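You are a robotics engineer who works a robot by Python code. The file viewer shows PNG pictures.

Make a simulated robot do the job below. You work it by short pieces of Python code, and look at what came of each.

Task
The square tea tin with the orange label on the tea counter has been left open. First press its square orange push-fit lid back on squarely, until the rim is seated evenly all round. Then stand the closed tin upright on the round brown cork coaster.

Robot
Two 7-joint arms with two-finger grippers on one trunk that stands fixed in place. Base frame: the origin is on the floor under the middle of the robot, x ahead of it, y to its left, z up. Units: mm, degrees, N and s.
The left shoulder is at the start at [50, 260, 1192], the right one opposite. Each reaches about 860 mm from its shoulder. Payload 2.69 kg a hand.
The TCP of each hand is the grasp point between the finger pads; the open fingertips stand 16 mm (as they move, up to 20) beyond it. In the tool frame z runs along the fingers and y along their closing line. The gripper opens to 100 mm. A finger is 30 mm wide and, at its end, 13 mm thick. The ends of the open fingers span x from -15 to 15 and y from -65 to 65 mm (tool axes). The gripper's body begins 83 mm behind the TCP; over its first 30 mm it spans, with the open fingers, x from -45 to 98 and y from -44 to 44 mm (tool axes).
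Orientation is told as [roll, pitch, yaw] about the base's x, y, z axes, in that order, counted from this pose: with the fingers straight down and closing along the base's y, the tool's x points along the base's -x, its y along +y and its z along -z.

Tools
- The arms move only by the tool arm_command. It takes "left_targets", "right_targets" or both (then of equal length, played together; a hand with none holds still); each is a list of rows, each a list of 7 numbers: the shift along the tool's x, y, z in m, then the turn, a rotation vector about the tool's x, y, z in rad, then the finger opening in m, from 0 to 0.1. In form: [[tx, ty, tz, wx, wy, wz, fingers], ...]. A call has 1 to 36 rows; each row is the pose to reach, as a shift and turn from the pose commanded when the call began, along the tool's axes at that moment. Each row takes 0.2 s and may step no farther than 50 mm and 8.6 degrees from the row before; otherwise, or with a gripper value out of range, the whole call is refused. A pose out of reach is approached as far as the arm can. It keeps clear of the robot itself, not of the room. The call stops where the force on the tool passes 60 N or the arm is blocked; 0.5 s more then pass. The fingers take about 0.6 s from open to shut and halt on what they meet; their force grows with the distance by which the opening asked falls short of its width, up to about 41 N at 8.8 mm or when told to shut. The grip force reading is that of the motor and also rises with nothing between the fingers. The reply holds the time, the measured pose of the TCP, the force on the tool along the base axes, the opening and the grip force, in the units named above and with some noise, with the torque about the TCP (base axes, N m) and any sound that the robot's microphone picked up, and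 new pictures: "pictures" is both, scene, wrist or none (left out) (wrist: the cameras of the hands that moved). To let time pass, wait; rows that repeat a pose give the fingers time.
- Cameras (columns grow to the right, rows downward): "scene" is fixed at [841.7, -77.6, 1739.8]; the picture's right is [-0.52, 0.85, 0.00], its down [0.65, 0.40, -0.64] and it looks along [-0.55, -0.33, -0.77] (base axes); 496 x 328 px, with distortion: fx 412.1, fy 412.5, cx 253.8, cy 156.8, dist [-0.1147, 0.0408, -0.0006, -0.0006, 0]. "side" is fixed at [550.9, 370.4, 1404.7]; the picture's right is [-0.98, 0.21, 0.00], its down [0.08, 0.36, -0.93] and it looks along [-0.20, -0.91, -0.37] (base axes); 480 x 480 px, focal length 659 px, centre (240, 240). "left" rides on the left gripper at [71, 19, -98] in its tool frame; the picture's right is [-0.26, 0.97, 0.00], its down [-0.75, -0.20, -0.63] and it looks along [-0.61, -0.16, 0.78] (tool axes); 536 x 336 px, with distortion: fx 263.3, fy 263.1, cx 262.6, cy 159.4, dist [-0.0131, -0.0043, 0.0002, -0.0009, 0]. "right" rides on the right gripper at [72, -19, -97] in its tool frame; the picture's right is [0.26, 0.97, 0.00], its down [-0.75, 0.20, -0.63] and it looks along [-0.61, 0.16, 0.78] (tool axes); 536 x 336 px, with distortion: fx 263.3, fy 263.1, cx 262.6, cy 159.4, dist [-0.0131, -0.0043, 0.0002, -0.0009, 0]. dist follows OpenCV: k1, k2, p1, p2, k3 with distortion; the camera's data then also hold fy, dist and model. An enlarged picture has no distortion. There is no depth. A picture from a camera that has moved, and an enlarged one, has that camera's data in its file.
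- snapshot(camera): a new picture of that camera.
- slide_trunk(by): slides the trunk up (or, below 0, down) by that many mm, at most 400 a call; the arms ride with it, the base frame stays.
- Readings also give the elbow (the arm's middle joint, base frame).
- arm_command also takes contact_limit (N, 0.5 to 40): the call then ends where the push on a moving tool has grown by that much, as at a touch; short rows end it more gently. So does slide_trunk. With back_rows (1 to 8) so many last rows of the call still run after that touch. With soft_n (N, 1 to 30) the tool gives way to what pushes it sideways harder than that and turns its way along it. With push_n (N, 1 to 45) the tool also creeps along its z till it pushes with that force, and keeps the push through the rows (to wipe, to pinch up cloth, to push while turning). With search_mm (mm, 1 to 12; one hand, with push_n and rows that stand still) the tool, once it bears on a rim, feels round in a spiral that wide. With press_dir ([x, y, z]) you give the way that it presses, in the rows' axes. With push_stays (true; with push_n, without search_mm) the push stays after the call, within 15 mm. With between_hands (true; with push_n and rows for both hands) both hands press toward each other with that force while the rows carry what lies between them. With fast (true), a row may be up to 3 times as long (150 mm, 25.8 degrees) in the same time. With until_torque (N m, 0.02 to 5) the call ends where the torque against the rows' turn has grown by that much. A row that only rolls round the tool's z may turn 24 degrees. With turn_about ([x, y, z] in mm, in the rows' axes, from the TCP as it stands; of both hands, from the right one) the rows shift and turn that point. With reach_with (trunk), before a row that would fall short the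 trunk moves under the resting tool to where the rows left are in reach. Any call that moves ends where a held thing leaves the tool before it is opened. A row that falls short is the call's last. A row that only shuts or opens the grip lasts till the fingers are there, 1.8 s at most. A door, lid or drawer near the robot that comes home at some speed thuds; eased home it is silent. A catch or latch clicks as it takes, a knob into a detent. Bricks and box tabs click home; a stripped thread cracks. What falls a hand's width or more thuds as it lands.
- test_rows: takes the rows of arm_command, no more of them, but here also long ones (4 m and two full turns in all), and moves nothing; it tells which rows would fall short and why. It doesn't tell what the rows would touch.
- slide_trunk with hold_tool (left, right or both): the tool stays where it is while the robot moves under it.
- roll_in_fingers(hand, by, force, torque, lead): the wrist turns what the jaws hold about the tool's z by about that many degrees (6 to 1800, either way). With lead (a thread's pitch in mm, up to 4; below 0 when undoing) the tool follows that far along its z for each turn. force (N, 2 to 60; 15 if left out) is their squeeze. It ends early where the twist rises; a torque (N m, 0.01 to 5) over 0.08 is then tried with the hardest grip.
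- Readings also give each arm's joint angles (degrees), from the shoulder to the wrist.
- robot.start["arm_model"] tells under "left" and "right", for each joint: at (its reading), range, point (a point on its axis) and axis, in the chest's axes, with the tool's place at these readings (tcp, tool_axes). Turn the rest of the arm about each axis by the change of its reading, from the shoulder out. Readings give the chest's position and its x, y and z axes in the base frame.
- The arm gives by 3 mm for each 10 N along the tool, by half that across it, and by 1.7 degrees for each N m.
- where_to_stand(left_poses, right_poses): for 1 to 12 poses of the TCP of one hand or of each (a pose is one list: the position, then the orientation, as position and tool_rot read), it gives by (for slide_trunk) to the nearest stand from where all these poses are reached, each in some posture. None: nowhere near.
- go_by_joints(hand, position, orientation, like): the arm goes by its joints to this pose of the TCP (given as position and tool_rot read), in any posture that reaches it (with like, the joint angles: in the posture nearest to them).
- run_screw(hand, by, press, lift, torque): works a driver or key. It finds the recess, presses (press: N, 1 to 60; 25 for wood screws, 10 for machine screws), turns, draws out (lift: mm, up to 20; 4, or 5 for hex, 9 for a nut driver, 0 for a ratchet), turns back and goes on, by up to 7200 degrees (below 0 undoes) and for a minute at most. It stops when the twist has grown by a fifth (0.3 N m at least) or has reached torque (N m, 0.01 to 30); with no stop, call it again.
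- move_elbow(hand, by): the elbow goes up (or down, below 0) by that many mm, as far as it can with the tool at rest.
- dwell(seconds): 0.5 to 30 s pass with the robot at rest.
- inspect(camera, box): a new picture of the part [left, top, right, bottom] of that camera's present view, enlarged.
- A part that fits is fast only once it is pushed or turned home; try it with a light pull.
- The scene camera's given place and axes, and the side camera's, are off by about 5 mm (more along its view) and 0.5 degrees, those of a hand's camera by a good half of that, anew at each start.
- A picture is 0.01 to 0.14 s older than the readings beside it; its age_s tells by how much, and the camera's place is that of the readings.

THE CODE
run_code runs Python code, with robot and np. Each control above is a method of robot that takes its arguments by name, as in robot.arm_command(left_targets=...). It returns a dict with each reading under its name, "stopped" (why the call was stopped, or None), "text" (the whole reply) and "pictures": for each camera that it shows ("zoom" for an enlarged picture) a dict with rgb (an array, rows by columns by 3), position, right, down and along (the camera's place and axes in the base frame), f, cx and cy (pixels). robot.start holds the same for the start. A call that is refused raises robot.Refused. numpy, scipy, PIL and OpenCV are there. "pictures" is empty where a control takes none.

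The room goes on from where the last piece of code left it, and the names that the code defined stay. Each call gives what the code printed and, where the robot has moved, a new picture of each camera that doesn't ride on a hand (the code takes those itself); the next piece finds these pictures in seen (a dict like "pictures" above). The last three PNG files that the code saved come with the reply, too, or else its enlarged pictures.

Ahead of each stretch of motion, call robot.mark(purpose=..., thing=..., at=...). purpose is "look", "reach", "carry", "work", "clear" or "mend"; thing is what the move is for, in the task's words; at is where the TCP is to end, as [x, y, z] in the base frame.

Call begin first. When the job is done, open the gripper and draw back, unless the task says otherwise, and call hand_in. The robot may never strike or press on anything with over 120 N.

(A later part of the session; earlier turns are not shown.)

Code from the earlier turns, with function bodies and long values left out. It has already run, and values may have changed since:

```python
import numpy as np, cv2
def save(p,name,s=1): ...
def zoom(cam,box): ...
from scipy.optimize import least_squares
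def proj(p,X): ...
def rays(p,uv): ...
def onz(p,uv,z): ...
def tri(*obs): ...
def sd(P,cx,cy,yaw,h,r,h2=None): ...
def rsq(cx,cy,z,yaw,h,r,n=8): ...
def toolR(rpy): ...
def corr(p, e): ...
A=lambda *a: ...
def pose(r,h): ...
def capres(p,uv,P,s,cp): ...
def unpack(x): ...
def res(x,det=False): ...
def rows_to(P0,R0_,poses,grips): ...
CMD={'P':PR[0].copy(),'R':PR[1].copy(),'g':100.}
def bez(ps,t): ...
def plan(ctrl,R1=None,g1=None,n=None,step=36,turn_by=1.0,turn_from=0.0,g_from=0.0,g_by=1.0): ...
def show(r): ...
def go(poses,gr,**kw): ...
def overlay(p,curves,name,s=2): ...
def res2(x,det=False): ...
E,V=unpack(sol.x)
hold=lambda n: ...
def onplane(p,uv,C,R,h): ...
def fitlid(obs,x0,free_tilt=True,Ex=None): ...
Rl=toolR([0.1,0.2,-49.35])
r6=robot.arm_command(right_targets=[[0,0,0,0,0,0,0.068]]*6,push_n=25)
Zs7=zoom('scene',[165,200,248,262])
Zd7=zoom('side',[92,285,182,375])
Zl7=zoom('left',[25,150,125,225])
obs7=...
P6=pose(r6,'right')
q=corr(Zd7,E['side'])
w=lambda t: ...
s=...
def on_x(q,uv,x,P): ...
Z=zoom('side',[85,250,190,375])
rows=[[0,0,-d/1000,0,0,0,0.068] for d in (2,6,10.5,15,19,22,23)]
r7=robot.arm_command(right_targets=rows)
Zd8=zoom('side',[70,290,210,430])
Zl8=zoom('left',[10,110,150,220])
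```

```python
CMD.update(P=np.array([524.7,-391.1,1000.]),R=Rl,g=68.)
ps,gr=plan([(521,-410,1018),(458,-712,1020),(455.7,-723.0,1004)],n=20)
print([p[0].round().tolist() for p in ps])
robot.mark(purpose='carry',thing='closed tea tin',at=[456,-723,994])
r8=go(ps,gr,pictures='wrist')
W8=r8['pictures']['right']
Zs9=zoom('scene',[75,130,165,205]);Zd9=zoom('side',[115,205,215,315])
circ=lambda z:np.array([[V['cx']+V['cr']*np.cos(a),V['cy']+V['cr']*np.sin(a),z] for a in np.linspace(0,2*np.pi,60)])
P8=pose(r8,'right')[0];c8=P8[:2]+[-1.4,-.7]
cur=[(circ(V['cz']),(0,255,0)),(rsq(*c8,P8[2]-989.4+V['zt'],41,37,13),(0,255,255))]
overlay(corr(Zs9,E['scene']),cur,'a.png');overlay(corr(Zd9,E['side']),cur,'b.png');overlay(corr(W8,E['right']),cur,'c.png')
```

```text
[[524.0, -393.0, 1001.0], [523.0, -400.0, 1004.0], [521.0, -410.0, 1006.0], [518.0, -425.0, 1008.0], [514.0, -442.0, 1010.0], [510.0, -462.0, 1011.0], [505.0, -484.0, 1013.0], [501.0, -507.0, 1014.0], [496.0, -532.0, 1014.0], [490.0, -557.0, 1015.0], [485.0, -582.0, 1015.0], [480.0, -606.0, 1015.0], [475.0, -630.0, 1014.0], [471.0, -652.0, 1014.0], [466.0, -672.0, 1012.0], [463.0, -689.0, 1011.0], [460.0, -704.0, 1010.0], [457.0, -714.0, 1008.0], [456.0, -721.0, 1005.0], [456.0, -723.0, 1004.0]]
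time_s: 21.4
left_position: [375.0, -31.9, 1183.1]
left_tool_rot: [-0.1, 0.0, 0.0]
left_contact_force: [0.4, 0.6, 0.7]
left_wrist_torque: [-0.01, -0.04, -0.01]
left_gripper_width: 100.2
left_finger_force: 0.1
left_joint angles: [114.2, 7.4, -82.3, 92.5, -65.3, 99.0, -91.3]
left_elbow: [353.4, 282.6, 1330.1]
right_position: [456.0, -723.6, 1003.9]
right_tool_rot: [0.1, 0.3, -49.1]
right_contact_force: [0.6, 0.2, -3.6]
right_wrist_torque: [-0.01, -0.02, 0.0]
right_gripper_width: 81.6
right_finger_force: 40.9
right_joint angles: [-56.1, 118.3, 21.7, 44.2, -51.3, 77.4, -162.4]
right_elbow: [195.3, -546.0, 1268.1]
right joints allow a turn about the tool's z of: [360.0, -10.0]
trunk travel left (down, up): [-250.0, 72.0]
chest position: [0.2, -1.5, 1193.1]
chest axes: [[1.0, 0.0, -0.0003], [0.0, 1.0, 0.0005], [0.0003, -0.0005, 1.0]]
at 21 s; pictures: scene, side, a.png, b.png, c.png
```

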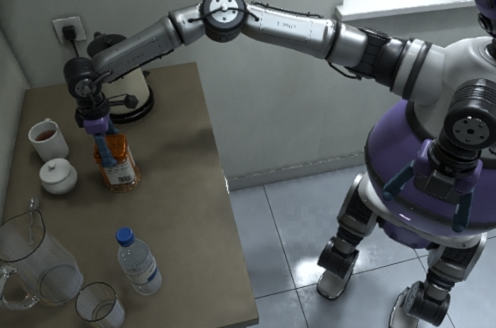

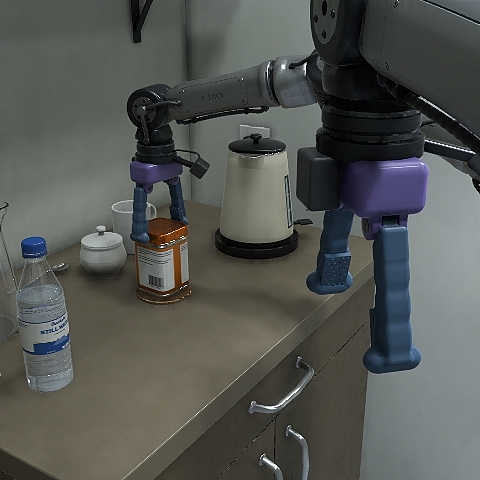

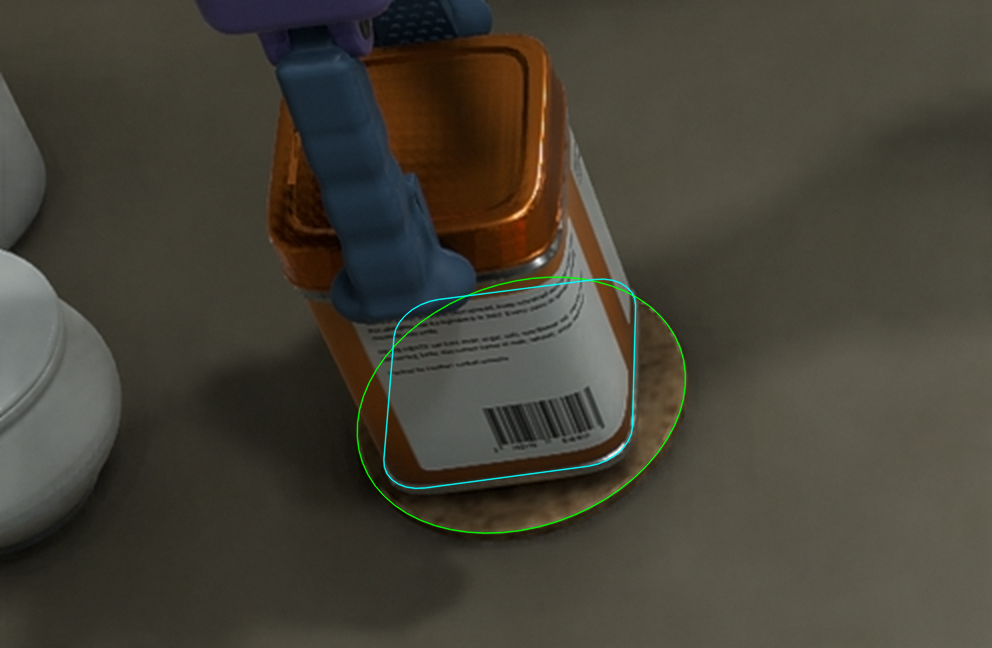

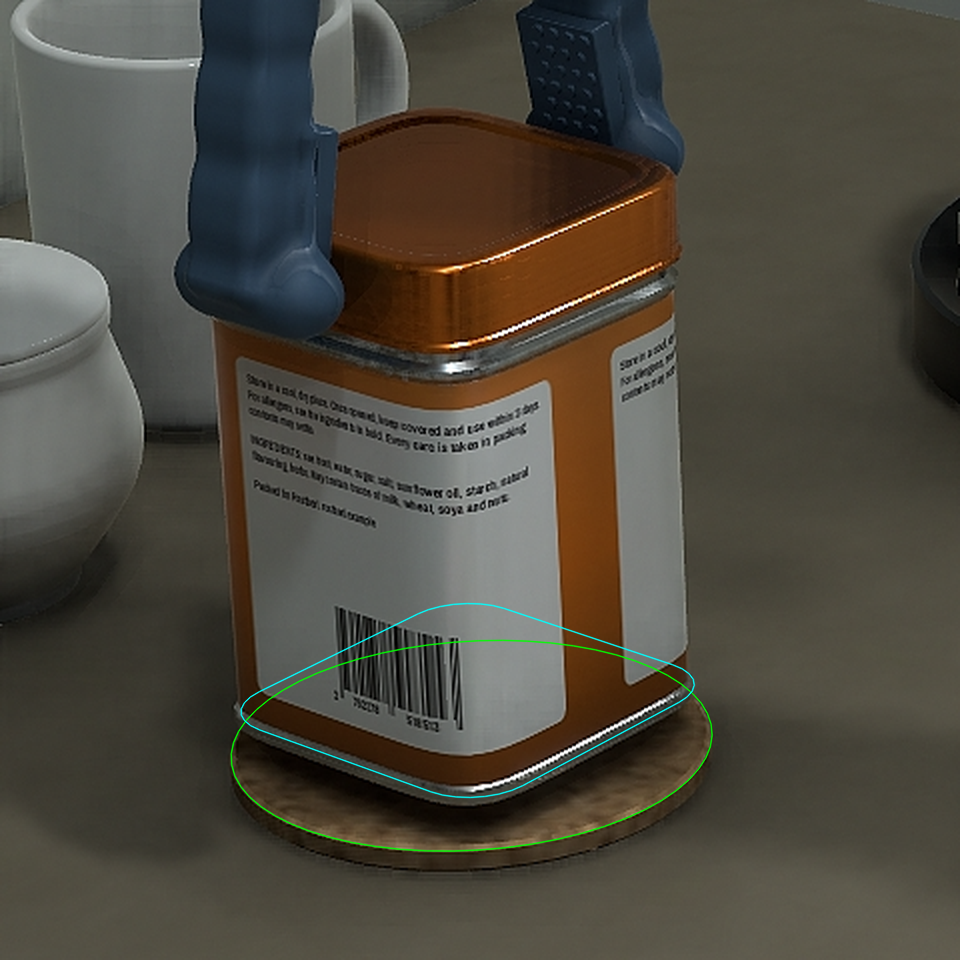

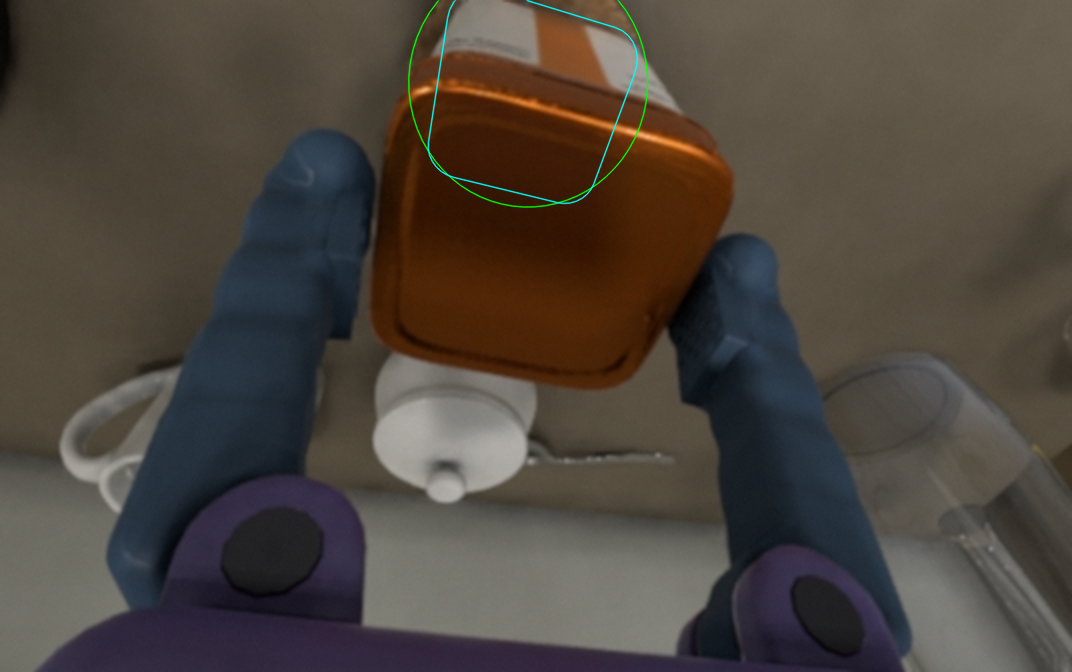

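```python
robot.mark(purpose='carry',thing='closed tea tin',at=[456,-723,994])
ps=[(np.array([455.3,-723.0,z]),Rl) for z in (1002,999.5,997,995.5,994,992.5,991,989.5,988)]
r9=go(ps,[68]*len(ps),contact_limit=6)
Zs9=zoom('scene',[75,130,165,205]);Zd9=zoom('side',[115,205,215,315])
save(Zs9,'a.png',2);save(Zd9,'b.png',2)
```

```text
time_s: 23.4
left_position: [374.8, -31.5, 1183.1]
left_tool_rot: [-0.1, 0.0, 0.0]
left_contact_force: [1.0, 0.2, -0.1]
left_wrist_torque: [0.01, 0.07, -0.03]
left_gripper_width: 100.2
left_finger_force: 0.0
left_joint angles: [114.2, 7.4, -82.3, 92.4, -65.3, 99.0, -91.3]
left_elbow: [353.4, 282.6, 1330.1]
right_position: [455.5, -724.7, 995.4]
right_tool_rot: [0.2, 0.1, -49.1]
right_contact_force: [0.2, 0.7, -1.1]
right_wrist_torque: [-0.04, -0.04, 0.03]
right_gripper_width: 81.6
right_finger_force: 40.3
right_joint angles: [-57.1, 118.1, 21.8, 44.5, -51.1, 76.3, -162.3]
right_elbow: [196.4, -549.1, 1264.8]
right joints allow a turn about the tool's z of: [360.0, -10.0]
trunk travel left (down, up): [-250.0, 72.0]
chest position: [-0.0, -1.1, 1193.1]
chest axes: [[1.0, 0.0, -0.0001], [0.0, 1.0, 0.0001], [0.0001, -0.0001, 1.0]]
stopped in row 7 (right hand): the force on the tool changed by as much as was asked; the commanded pose now lies on the row's line, as far along as the tool got
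at 23 s; pictures: scene, side, a.png, b.png
```

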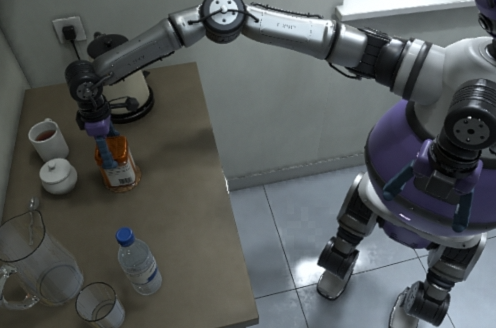

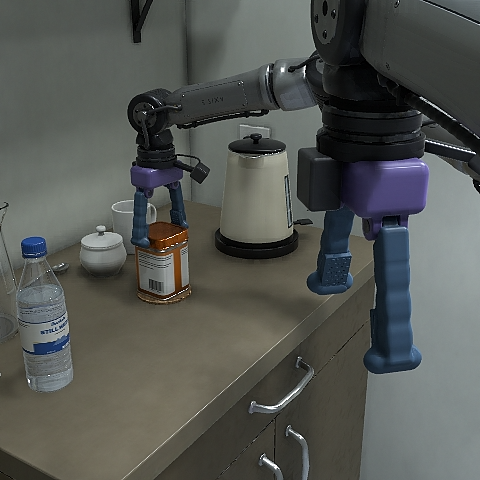

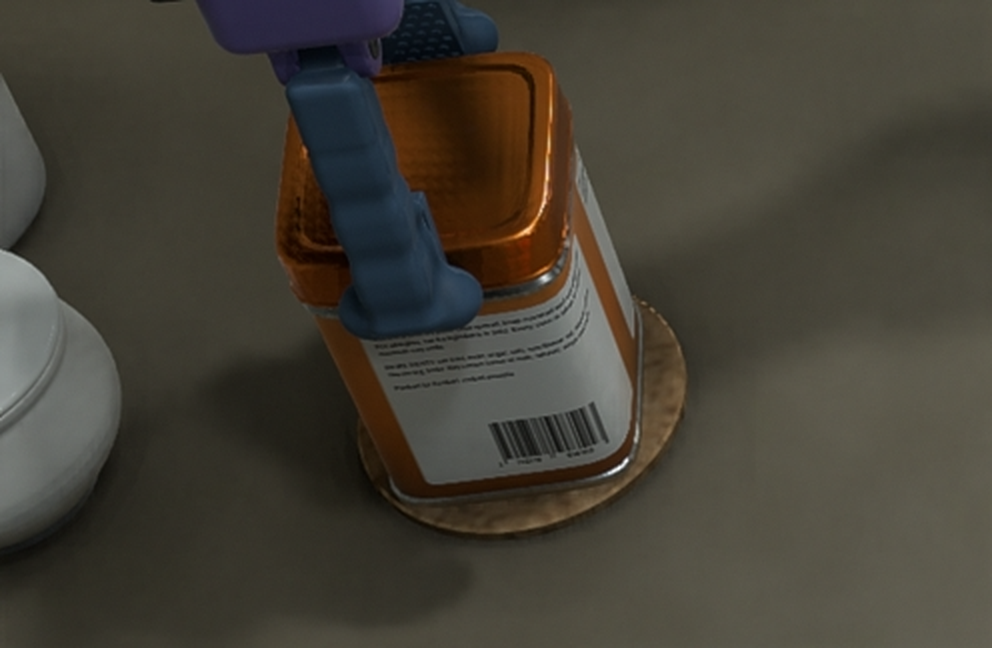

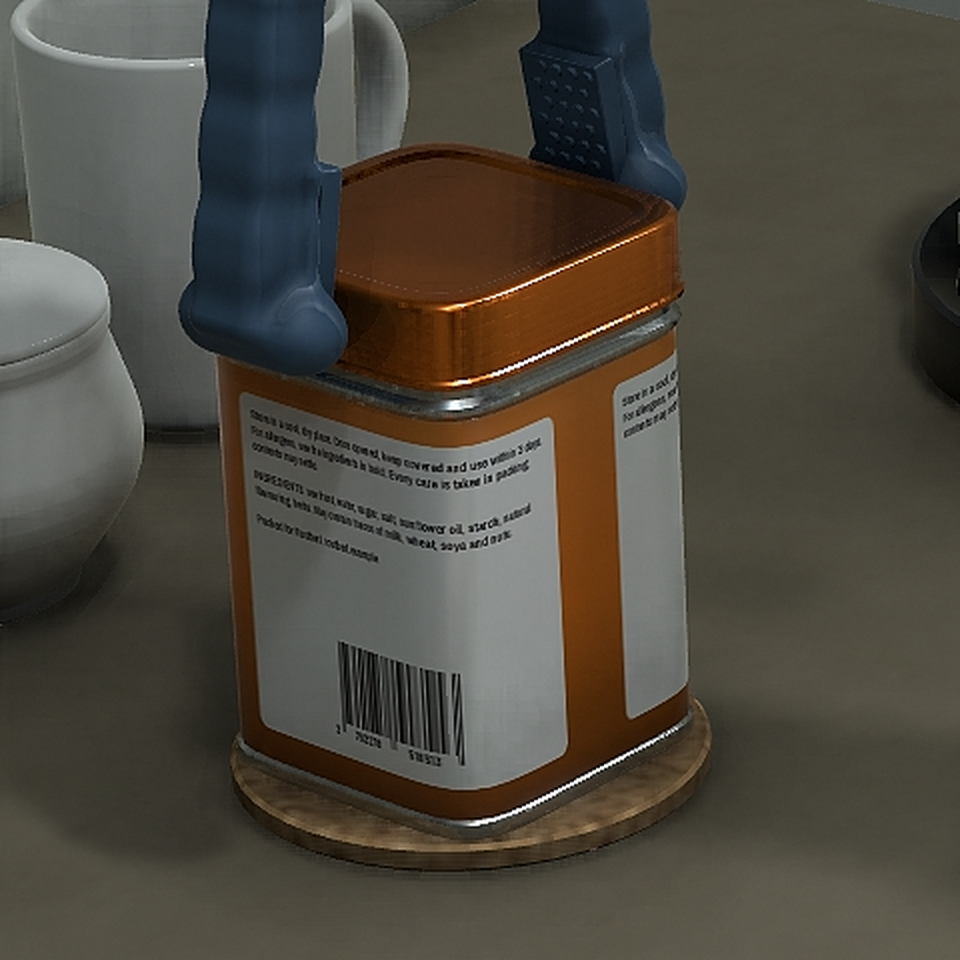

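```python
CMD.update(P=np.array([455.3,-723.5,995.]),R=Rl,g=100.)
ps,gr=plan([(455.3,-723.5,1075),(440,-690,1110),(385,-570,1120)],n=10)
ps=hold(2)+ps;gr=[88,100]+gr
print([p[0].round().tolist() for p in ps])
print(robot.test_rows(right_targets=rows_to(CMD['P'],CMD['R'],ps,gr))['text'])
robot.mark(purpose='clear',thing='closed tea tin',at=[385,-570,1120])
r10=go(hold(1),[100])
r11=go(ps[2:],gr[2:])
Zs10=zoom('scene',[75,130,165,205]);Zd10=zoom('side',[115,205,215,315])
W=robot.snapshot(camera='right')['pictures']['right']
save(Zs10,'a.png',2);save(Zd10,'b.png',2);save(W,'c.png',2)
```

```text
[[455.0, -724.0, 995.0], [455.0, -724.0, 995.0], [455.0, -723.0, 1002.0], [455.0, -722.0, 1020.0], [452.0, -717.0, 1046.0], [445.0, -702.0, 1074.0], [433.0, -676.0, 1095.0], [420.0, -646.0, 1107.0], [406.0, -617.0, 1114.0], [395.0, -593.0, 1118.0], [388.0, -576.0, 1119.0], [385.0, -570.0, 1120.0]]
every row is in reach
time_s: 24.1
left_position: [374.7, -31.4, 1183.1]
left_tool_rot: [-0.1, 0.0, 0.0]
left_contact_force: [-0.2, 0.3, 0.1]
left_mean force: [0.05, 0.33, 0.14]
left_wrist_torque: [0.03, -0.01, -0.03]
left_gripper_width: 100.2
left_finger_force: 0.1
left_joint angles: [114.2, 7.4, -82.3, 92.5, -65.3, 99.0, -91.3]
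left_elbow: [353.4, 282.6, 1330.1]
right_position: [455.0, -724.2, 996.6]
right_tool_rot: [0.2, 0.1, -49.1]
right_contact_force: [-1.0, 0.8, -0.7]
right_mean force: [0.07, 0.26, -0.37]
right_wrist_torque: [0.03, 0.01, 0.01]
right_gripper_width: 100.0
right_finger_force: 0.1
right_joint angles: [-57.0, 118.0, 21.8, 44.5, -51.1, 76.3, -162.4]
right_elbow: [198.7, -549.6, 1263.3]
right joints allow a turn about the tool's z of: [360.0, -10.0]
trunk travel left (down, up): [-250.0, 72.0]
chest position: [-0.1, -1.0, 1193.1]
chest axes: [[1.0, 0.0, 0.0], [0.0, 1.0, 0.0], [0.0, 0.0, 1.0]]
time_s: 26.4
left_position: [374.7, -31.5, 1183.2]
left_tool_rot: [-0.1, 0.0, 0.0]
left_contact_force: [0.3, 0.8, -0.4]
left_wrist_torque: [0.0, -0.01, -0.01]
left_gripper_width: 100.2
left_finger_force: 0.0
left_joint angles: [114.1, 7.4, -82.3, 92.4, -65.3, 99.0, -91.3]
left_elbow: [353.4, 282.6, 1330.1]
right_position: [385.1, -570.7, 1119.5]
right_tool_rot: [0.1, 0.0, -49.3]
right_contact_force: [-0.3, -0.9, -0.2]
right_wrist_torque: [0.03, -0.02, 0.01]
right_gripper_width: 100.0
right_finger_force: 0.1
right_joint angles: [2.4, 110.1, 0.9, 93.2, -69.7, 92.0, -127.6]
right_elbow: [65.0, -571.0, 1306.4]
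right joints allow a turn about the tool's z of: [320.0, -40.0]
trunk travel left (down, up): [-250.0, 72.0]
chest position: [-0.1, -1.1, 1193.2]
chest axes: [[1.0, 0.0, 0.0], [0.0, 1.0, 0.0001], [0.0, -0.0001, 1.0]]
at 26 s; pictures: scene, side, a.png, b.png, c.png
```

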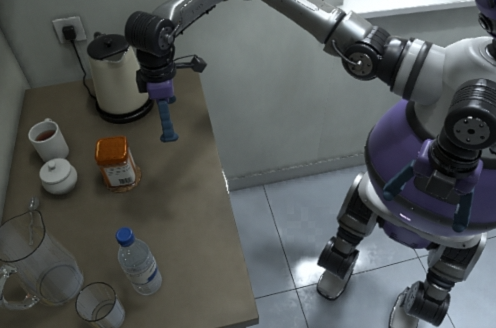

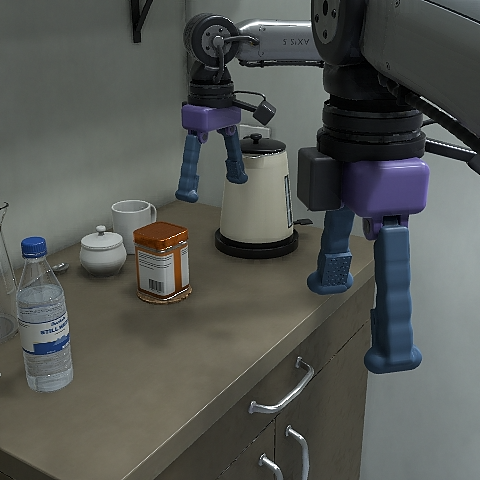

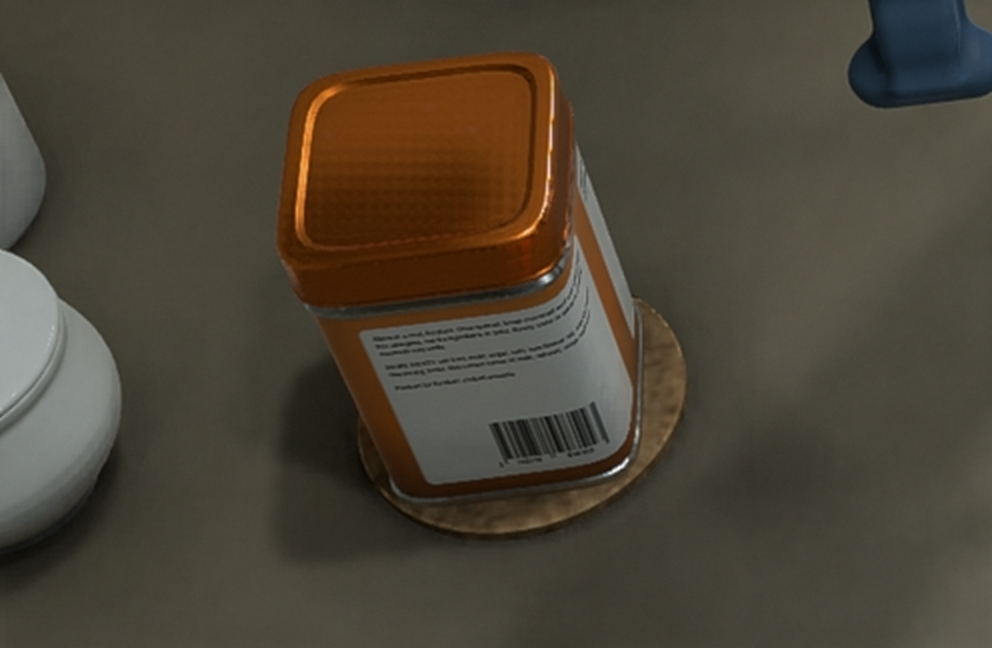

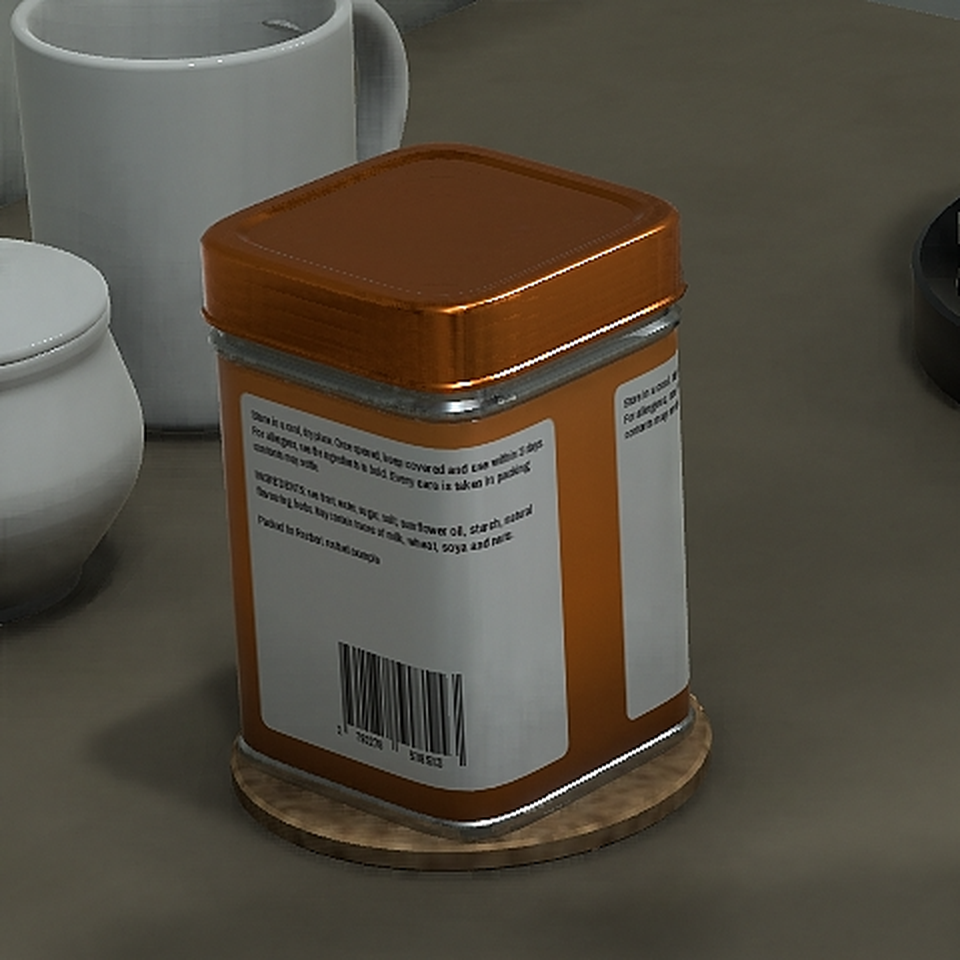

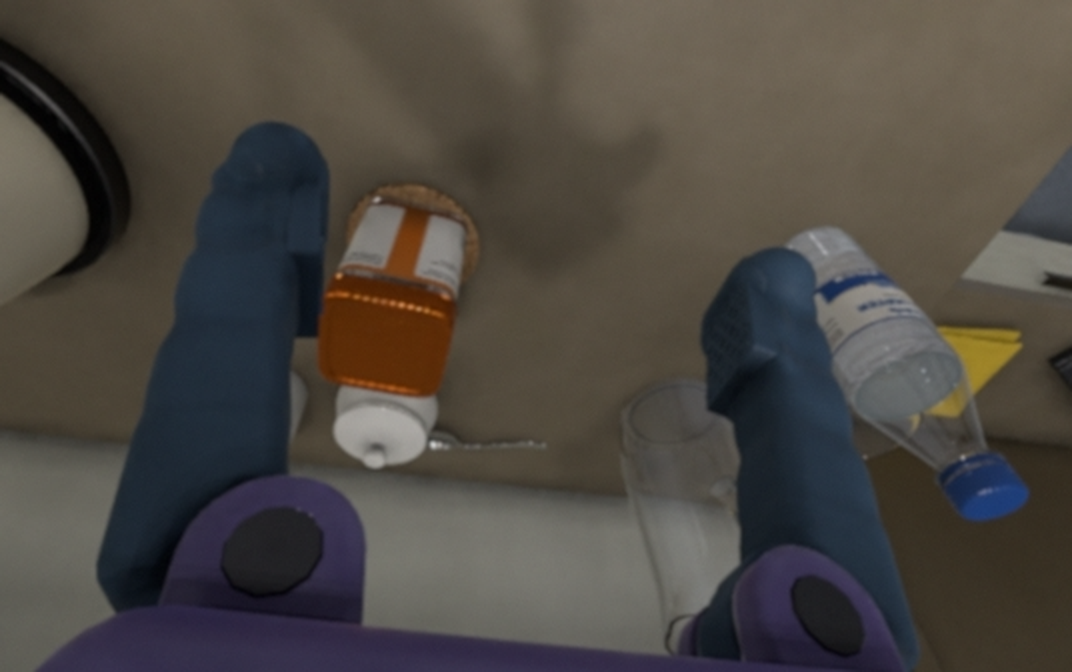

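Request:
hand_in()

```text
Handed in.
```

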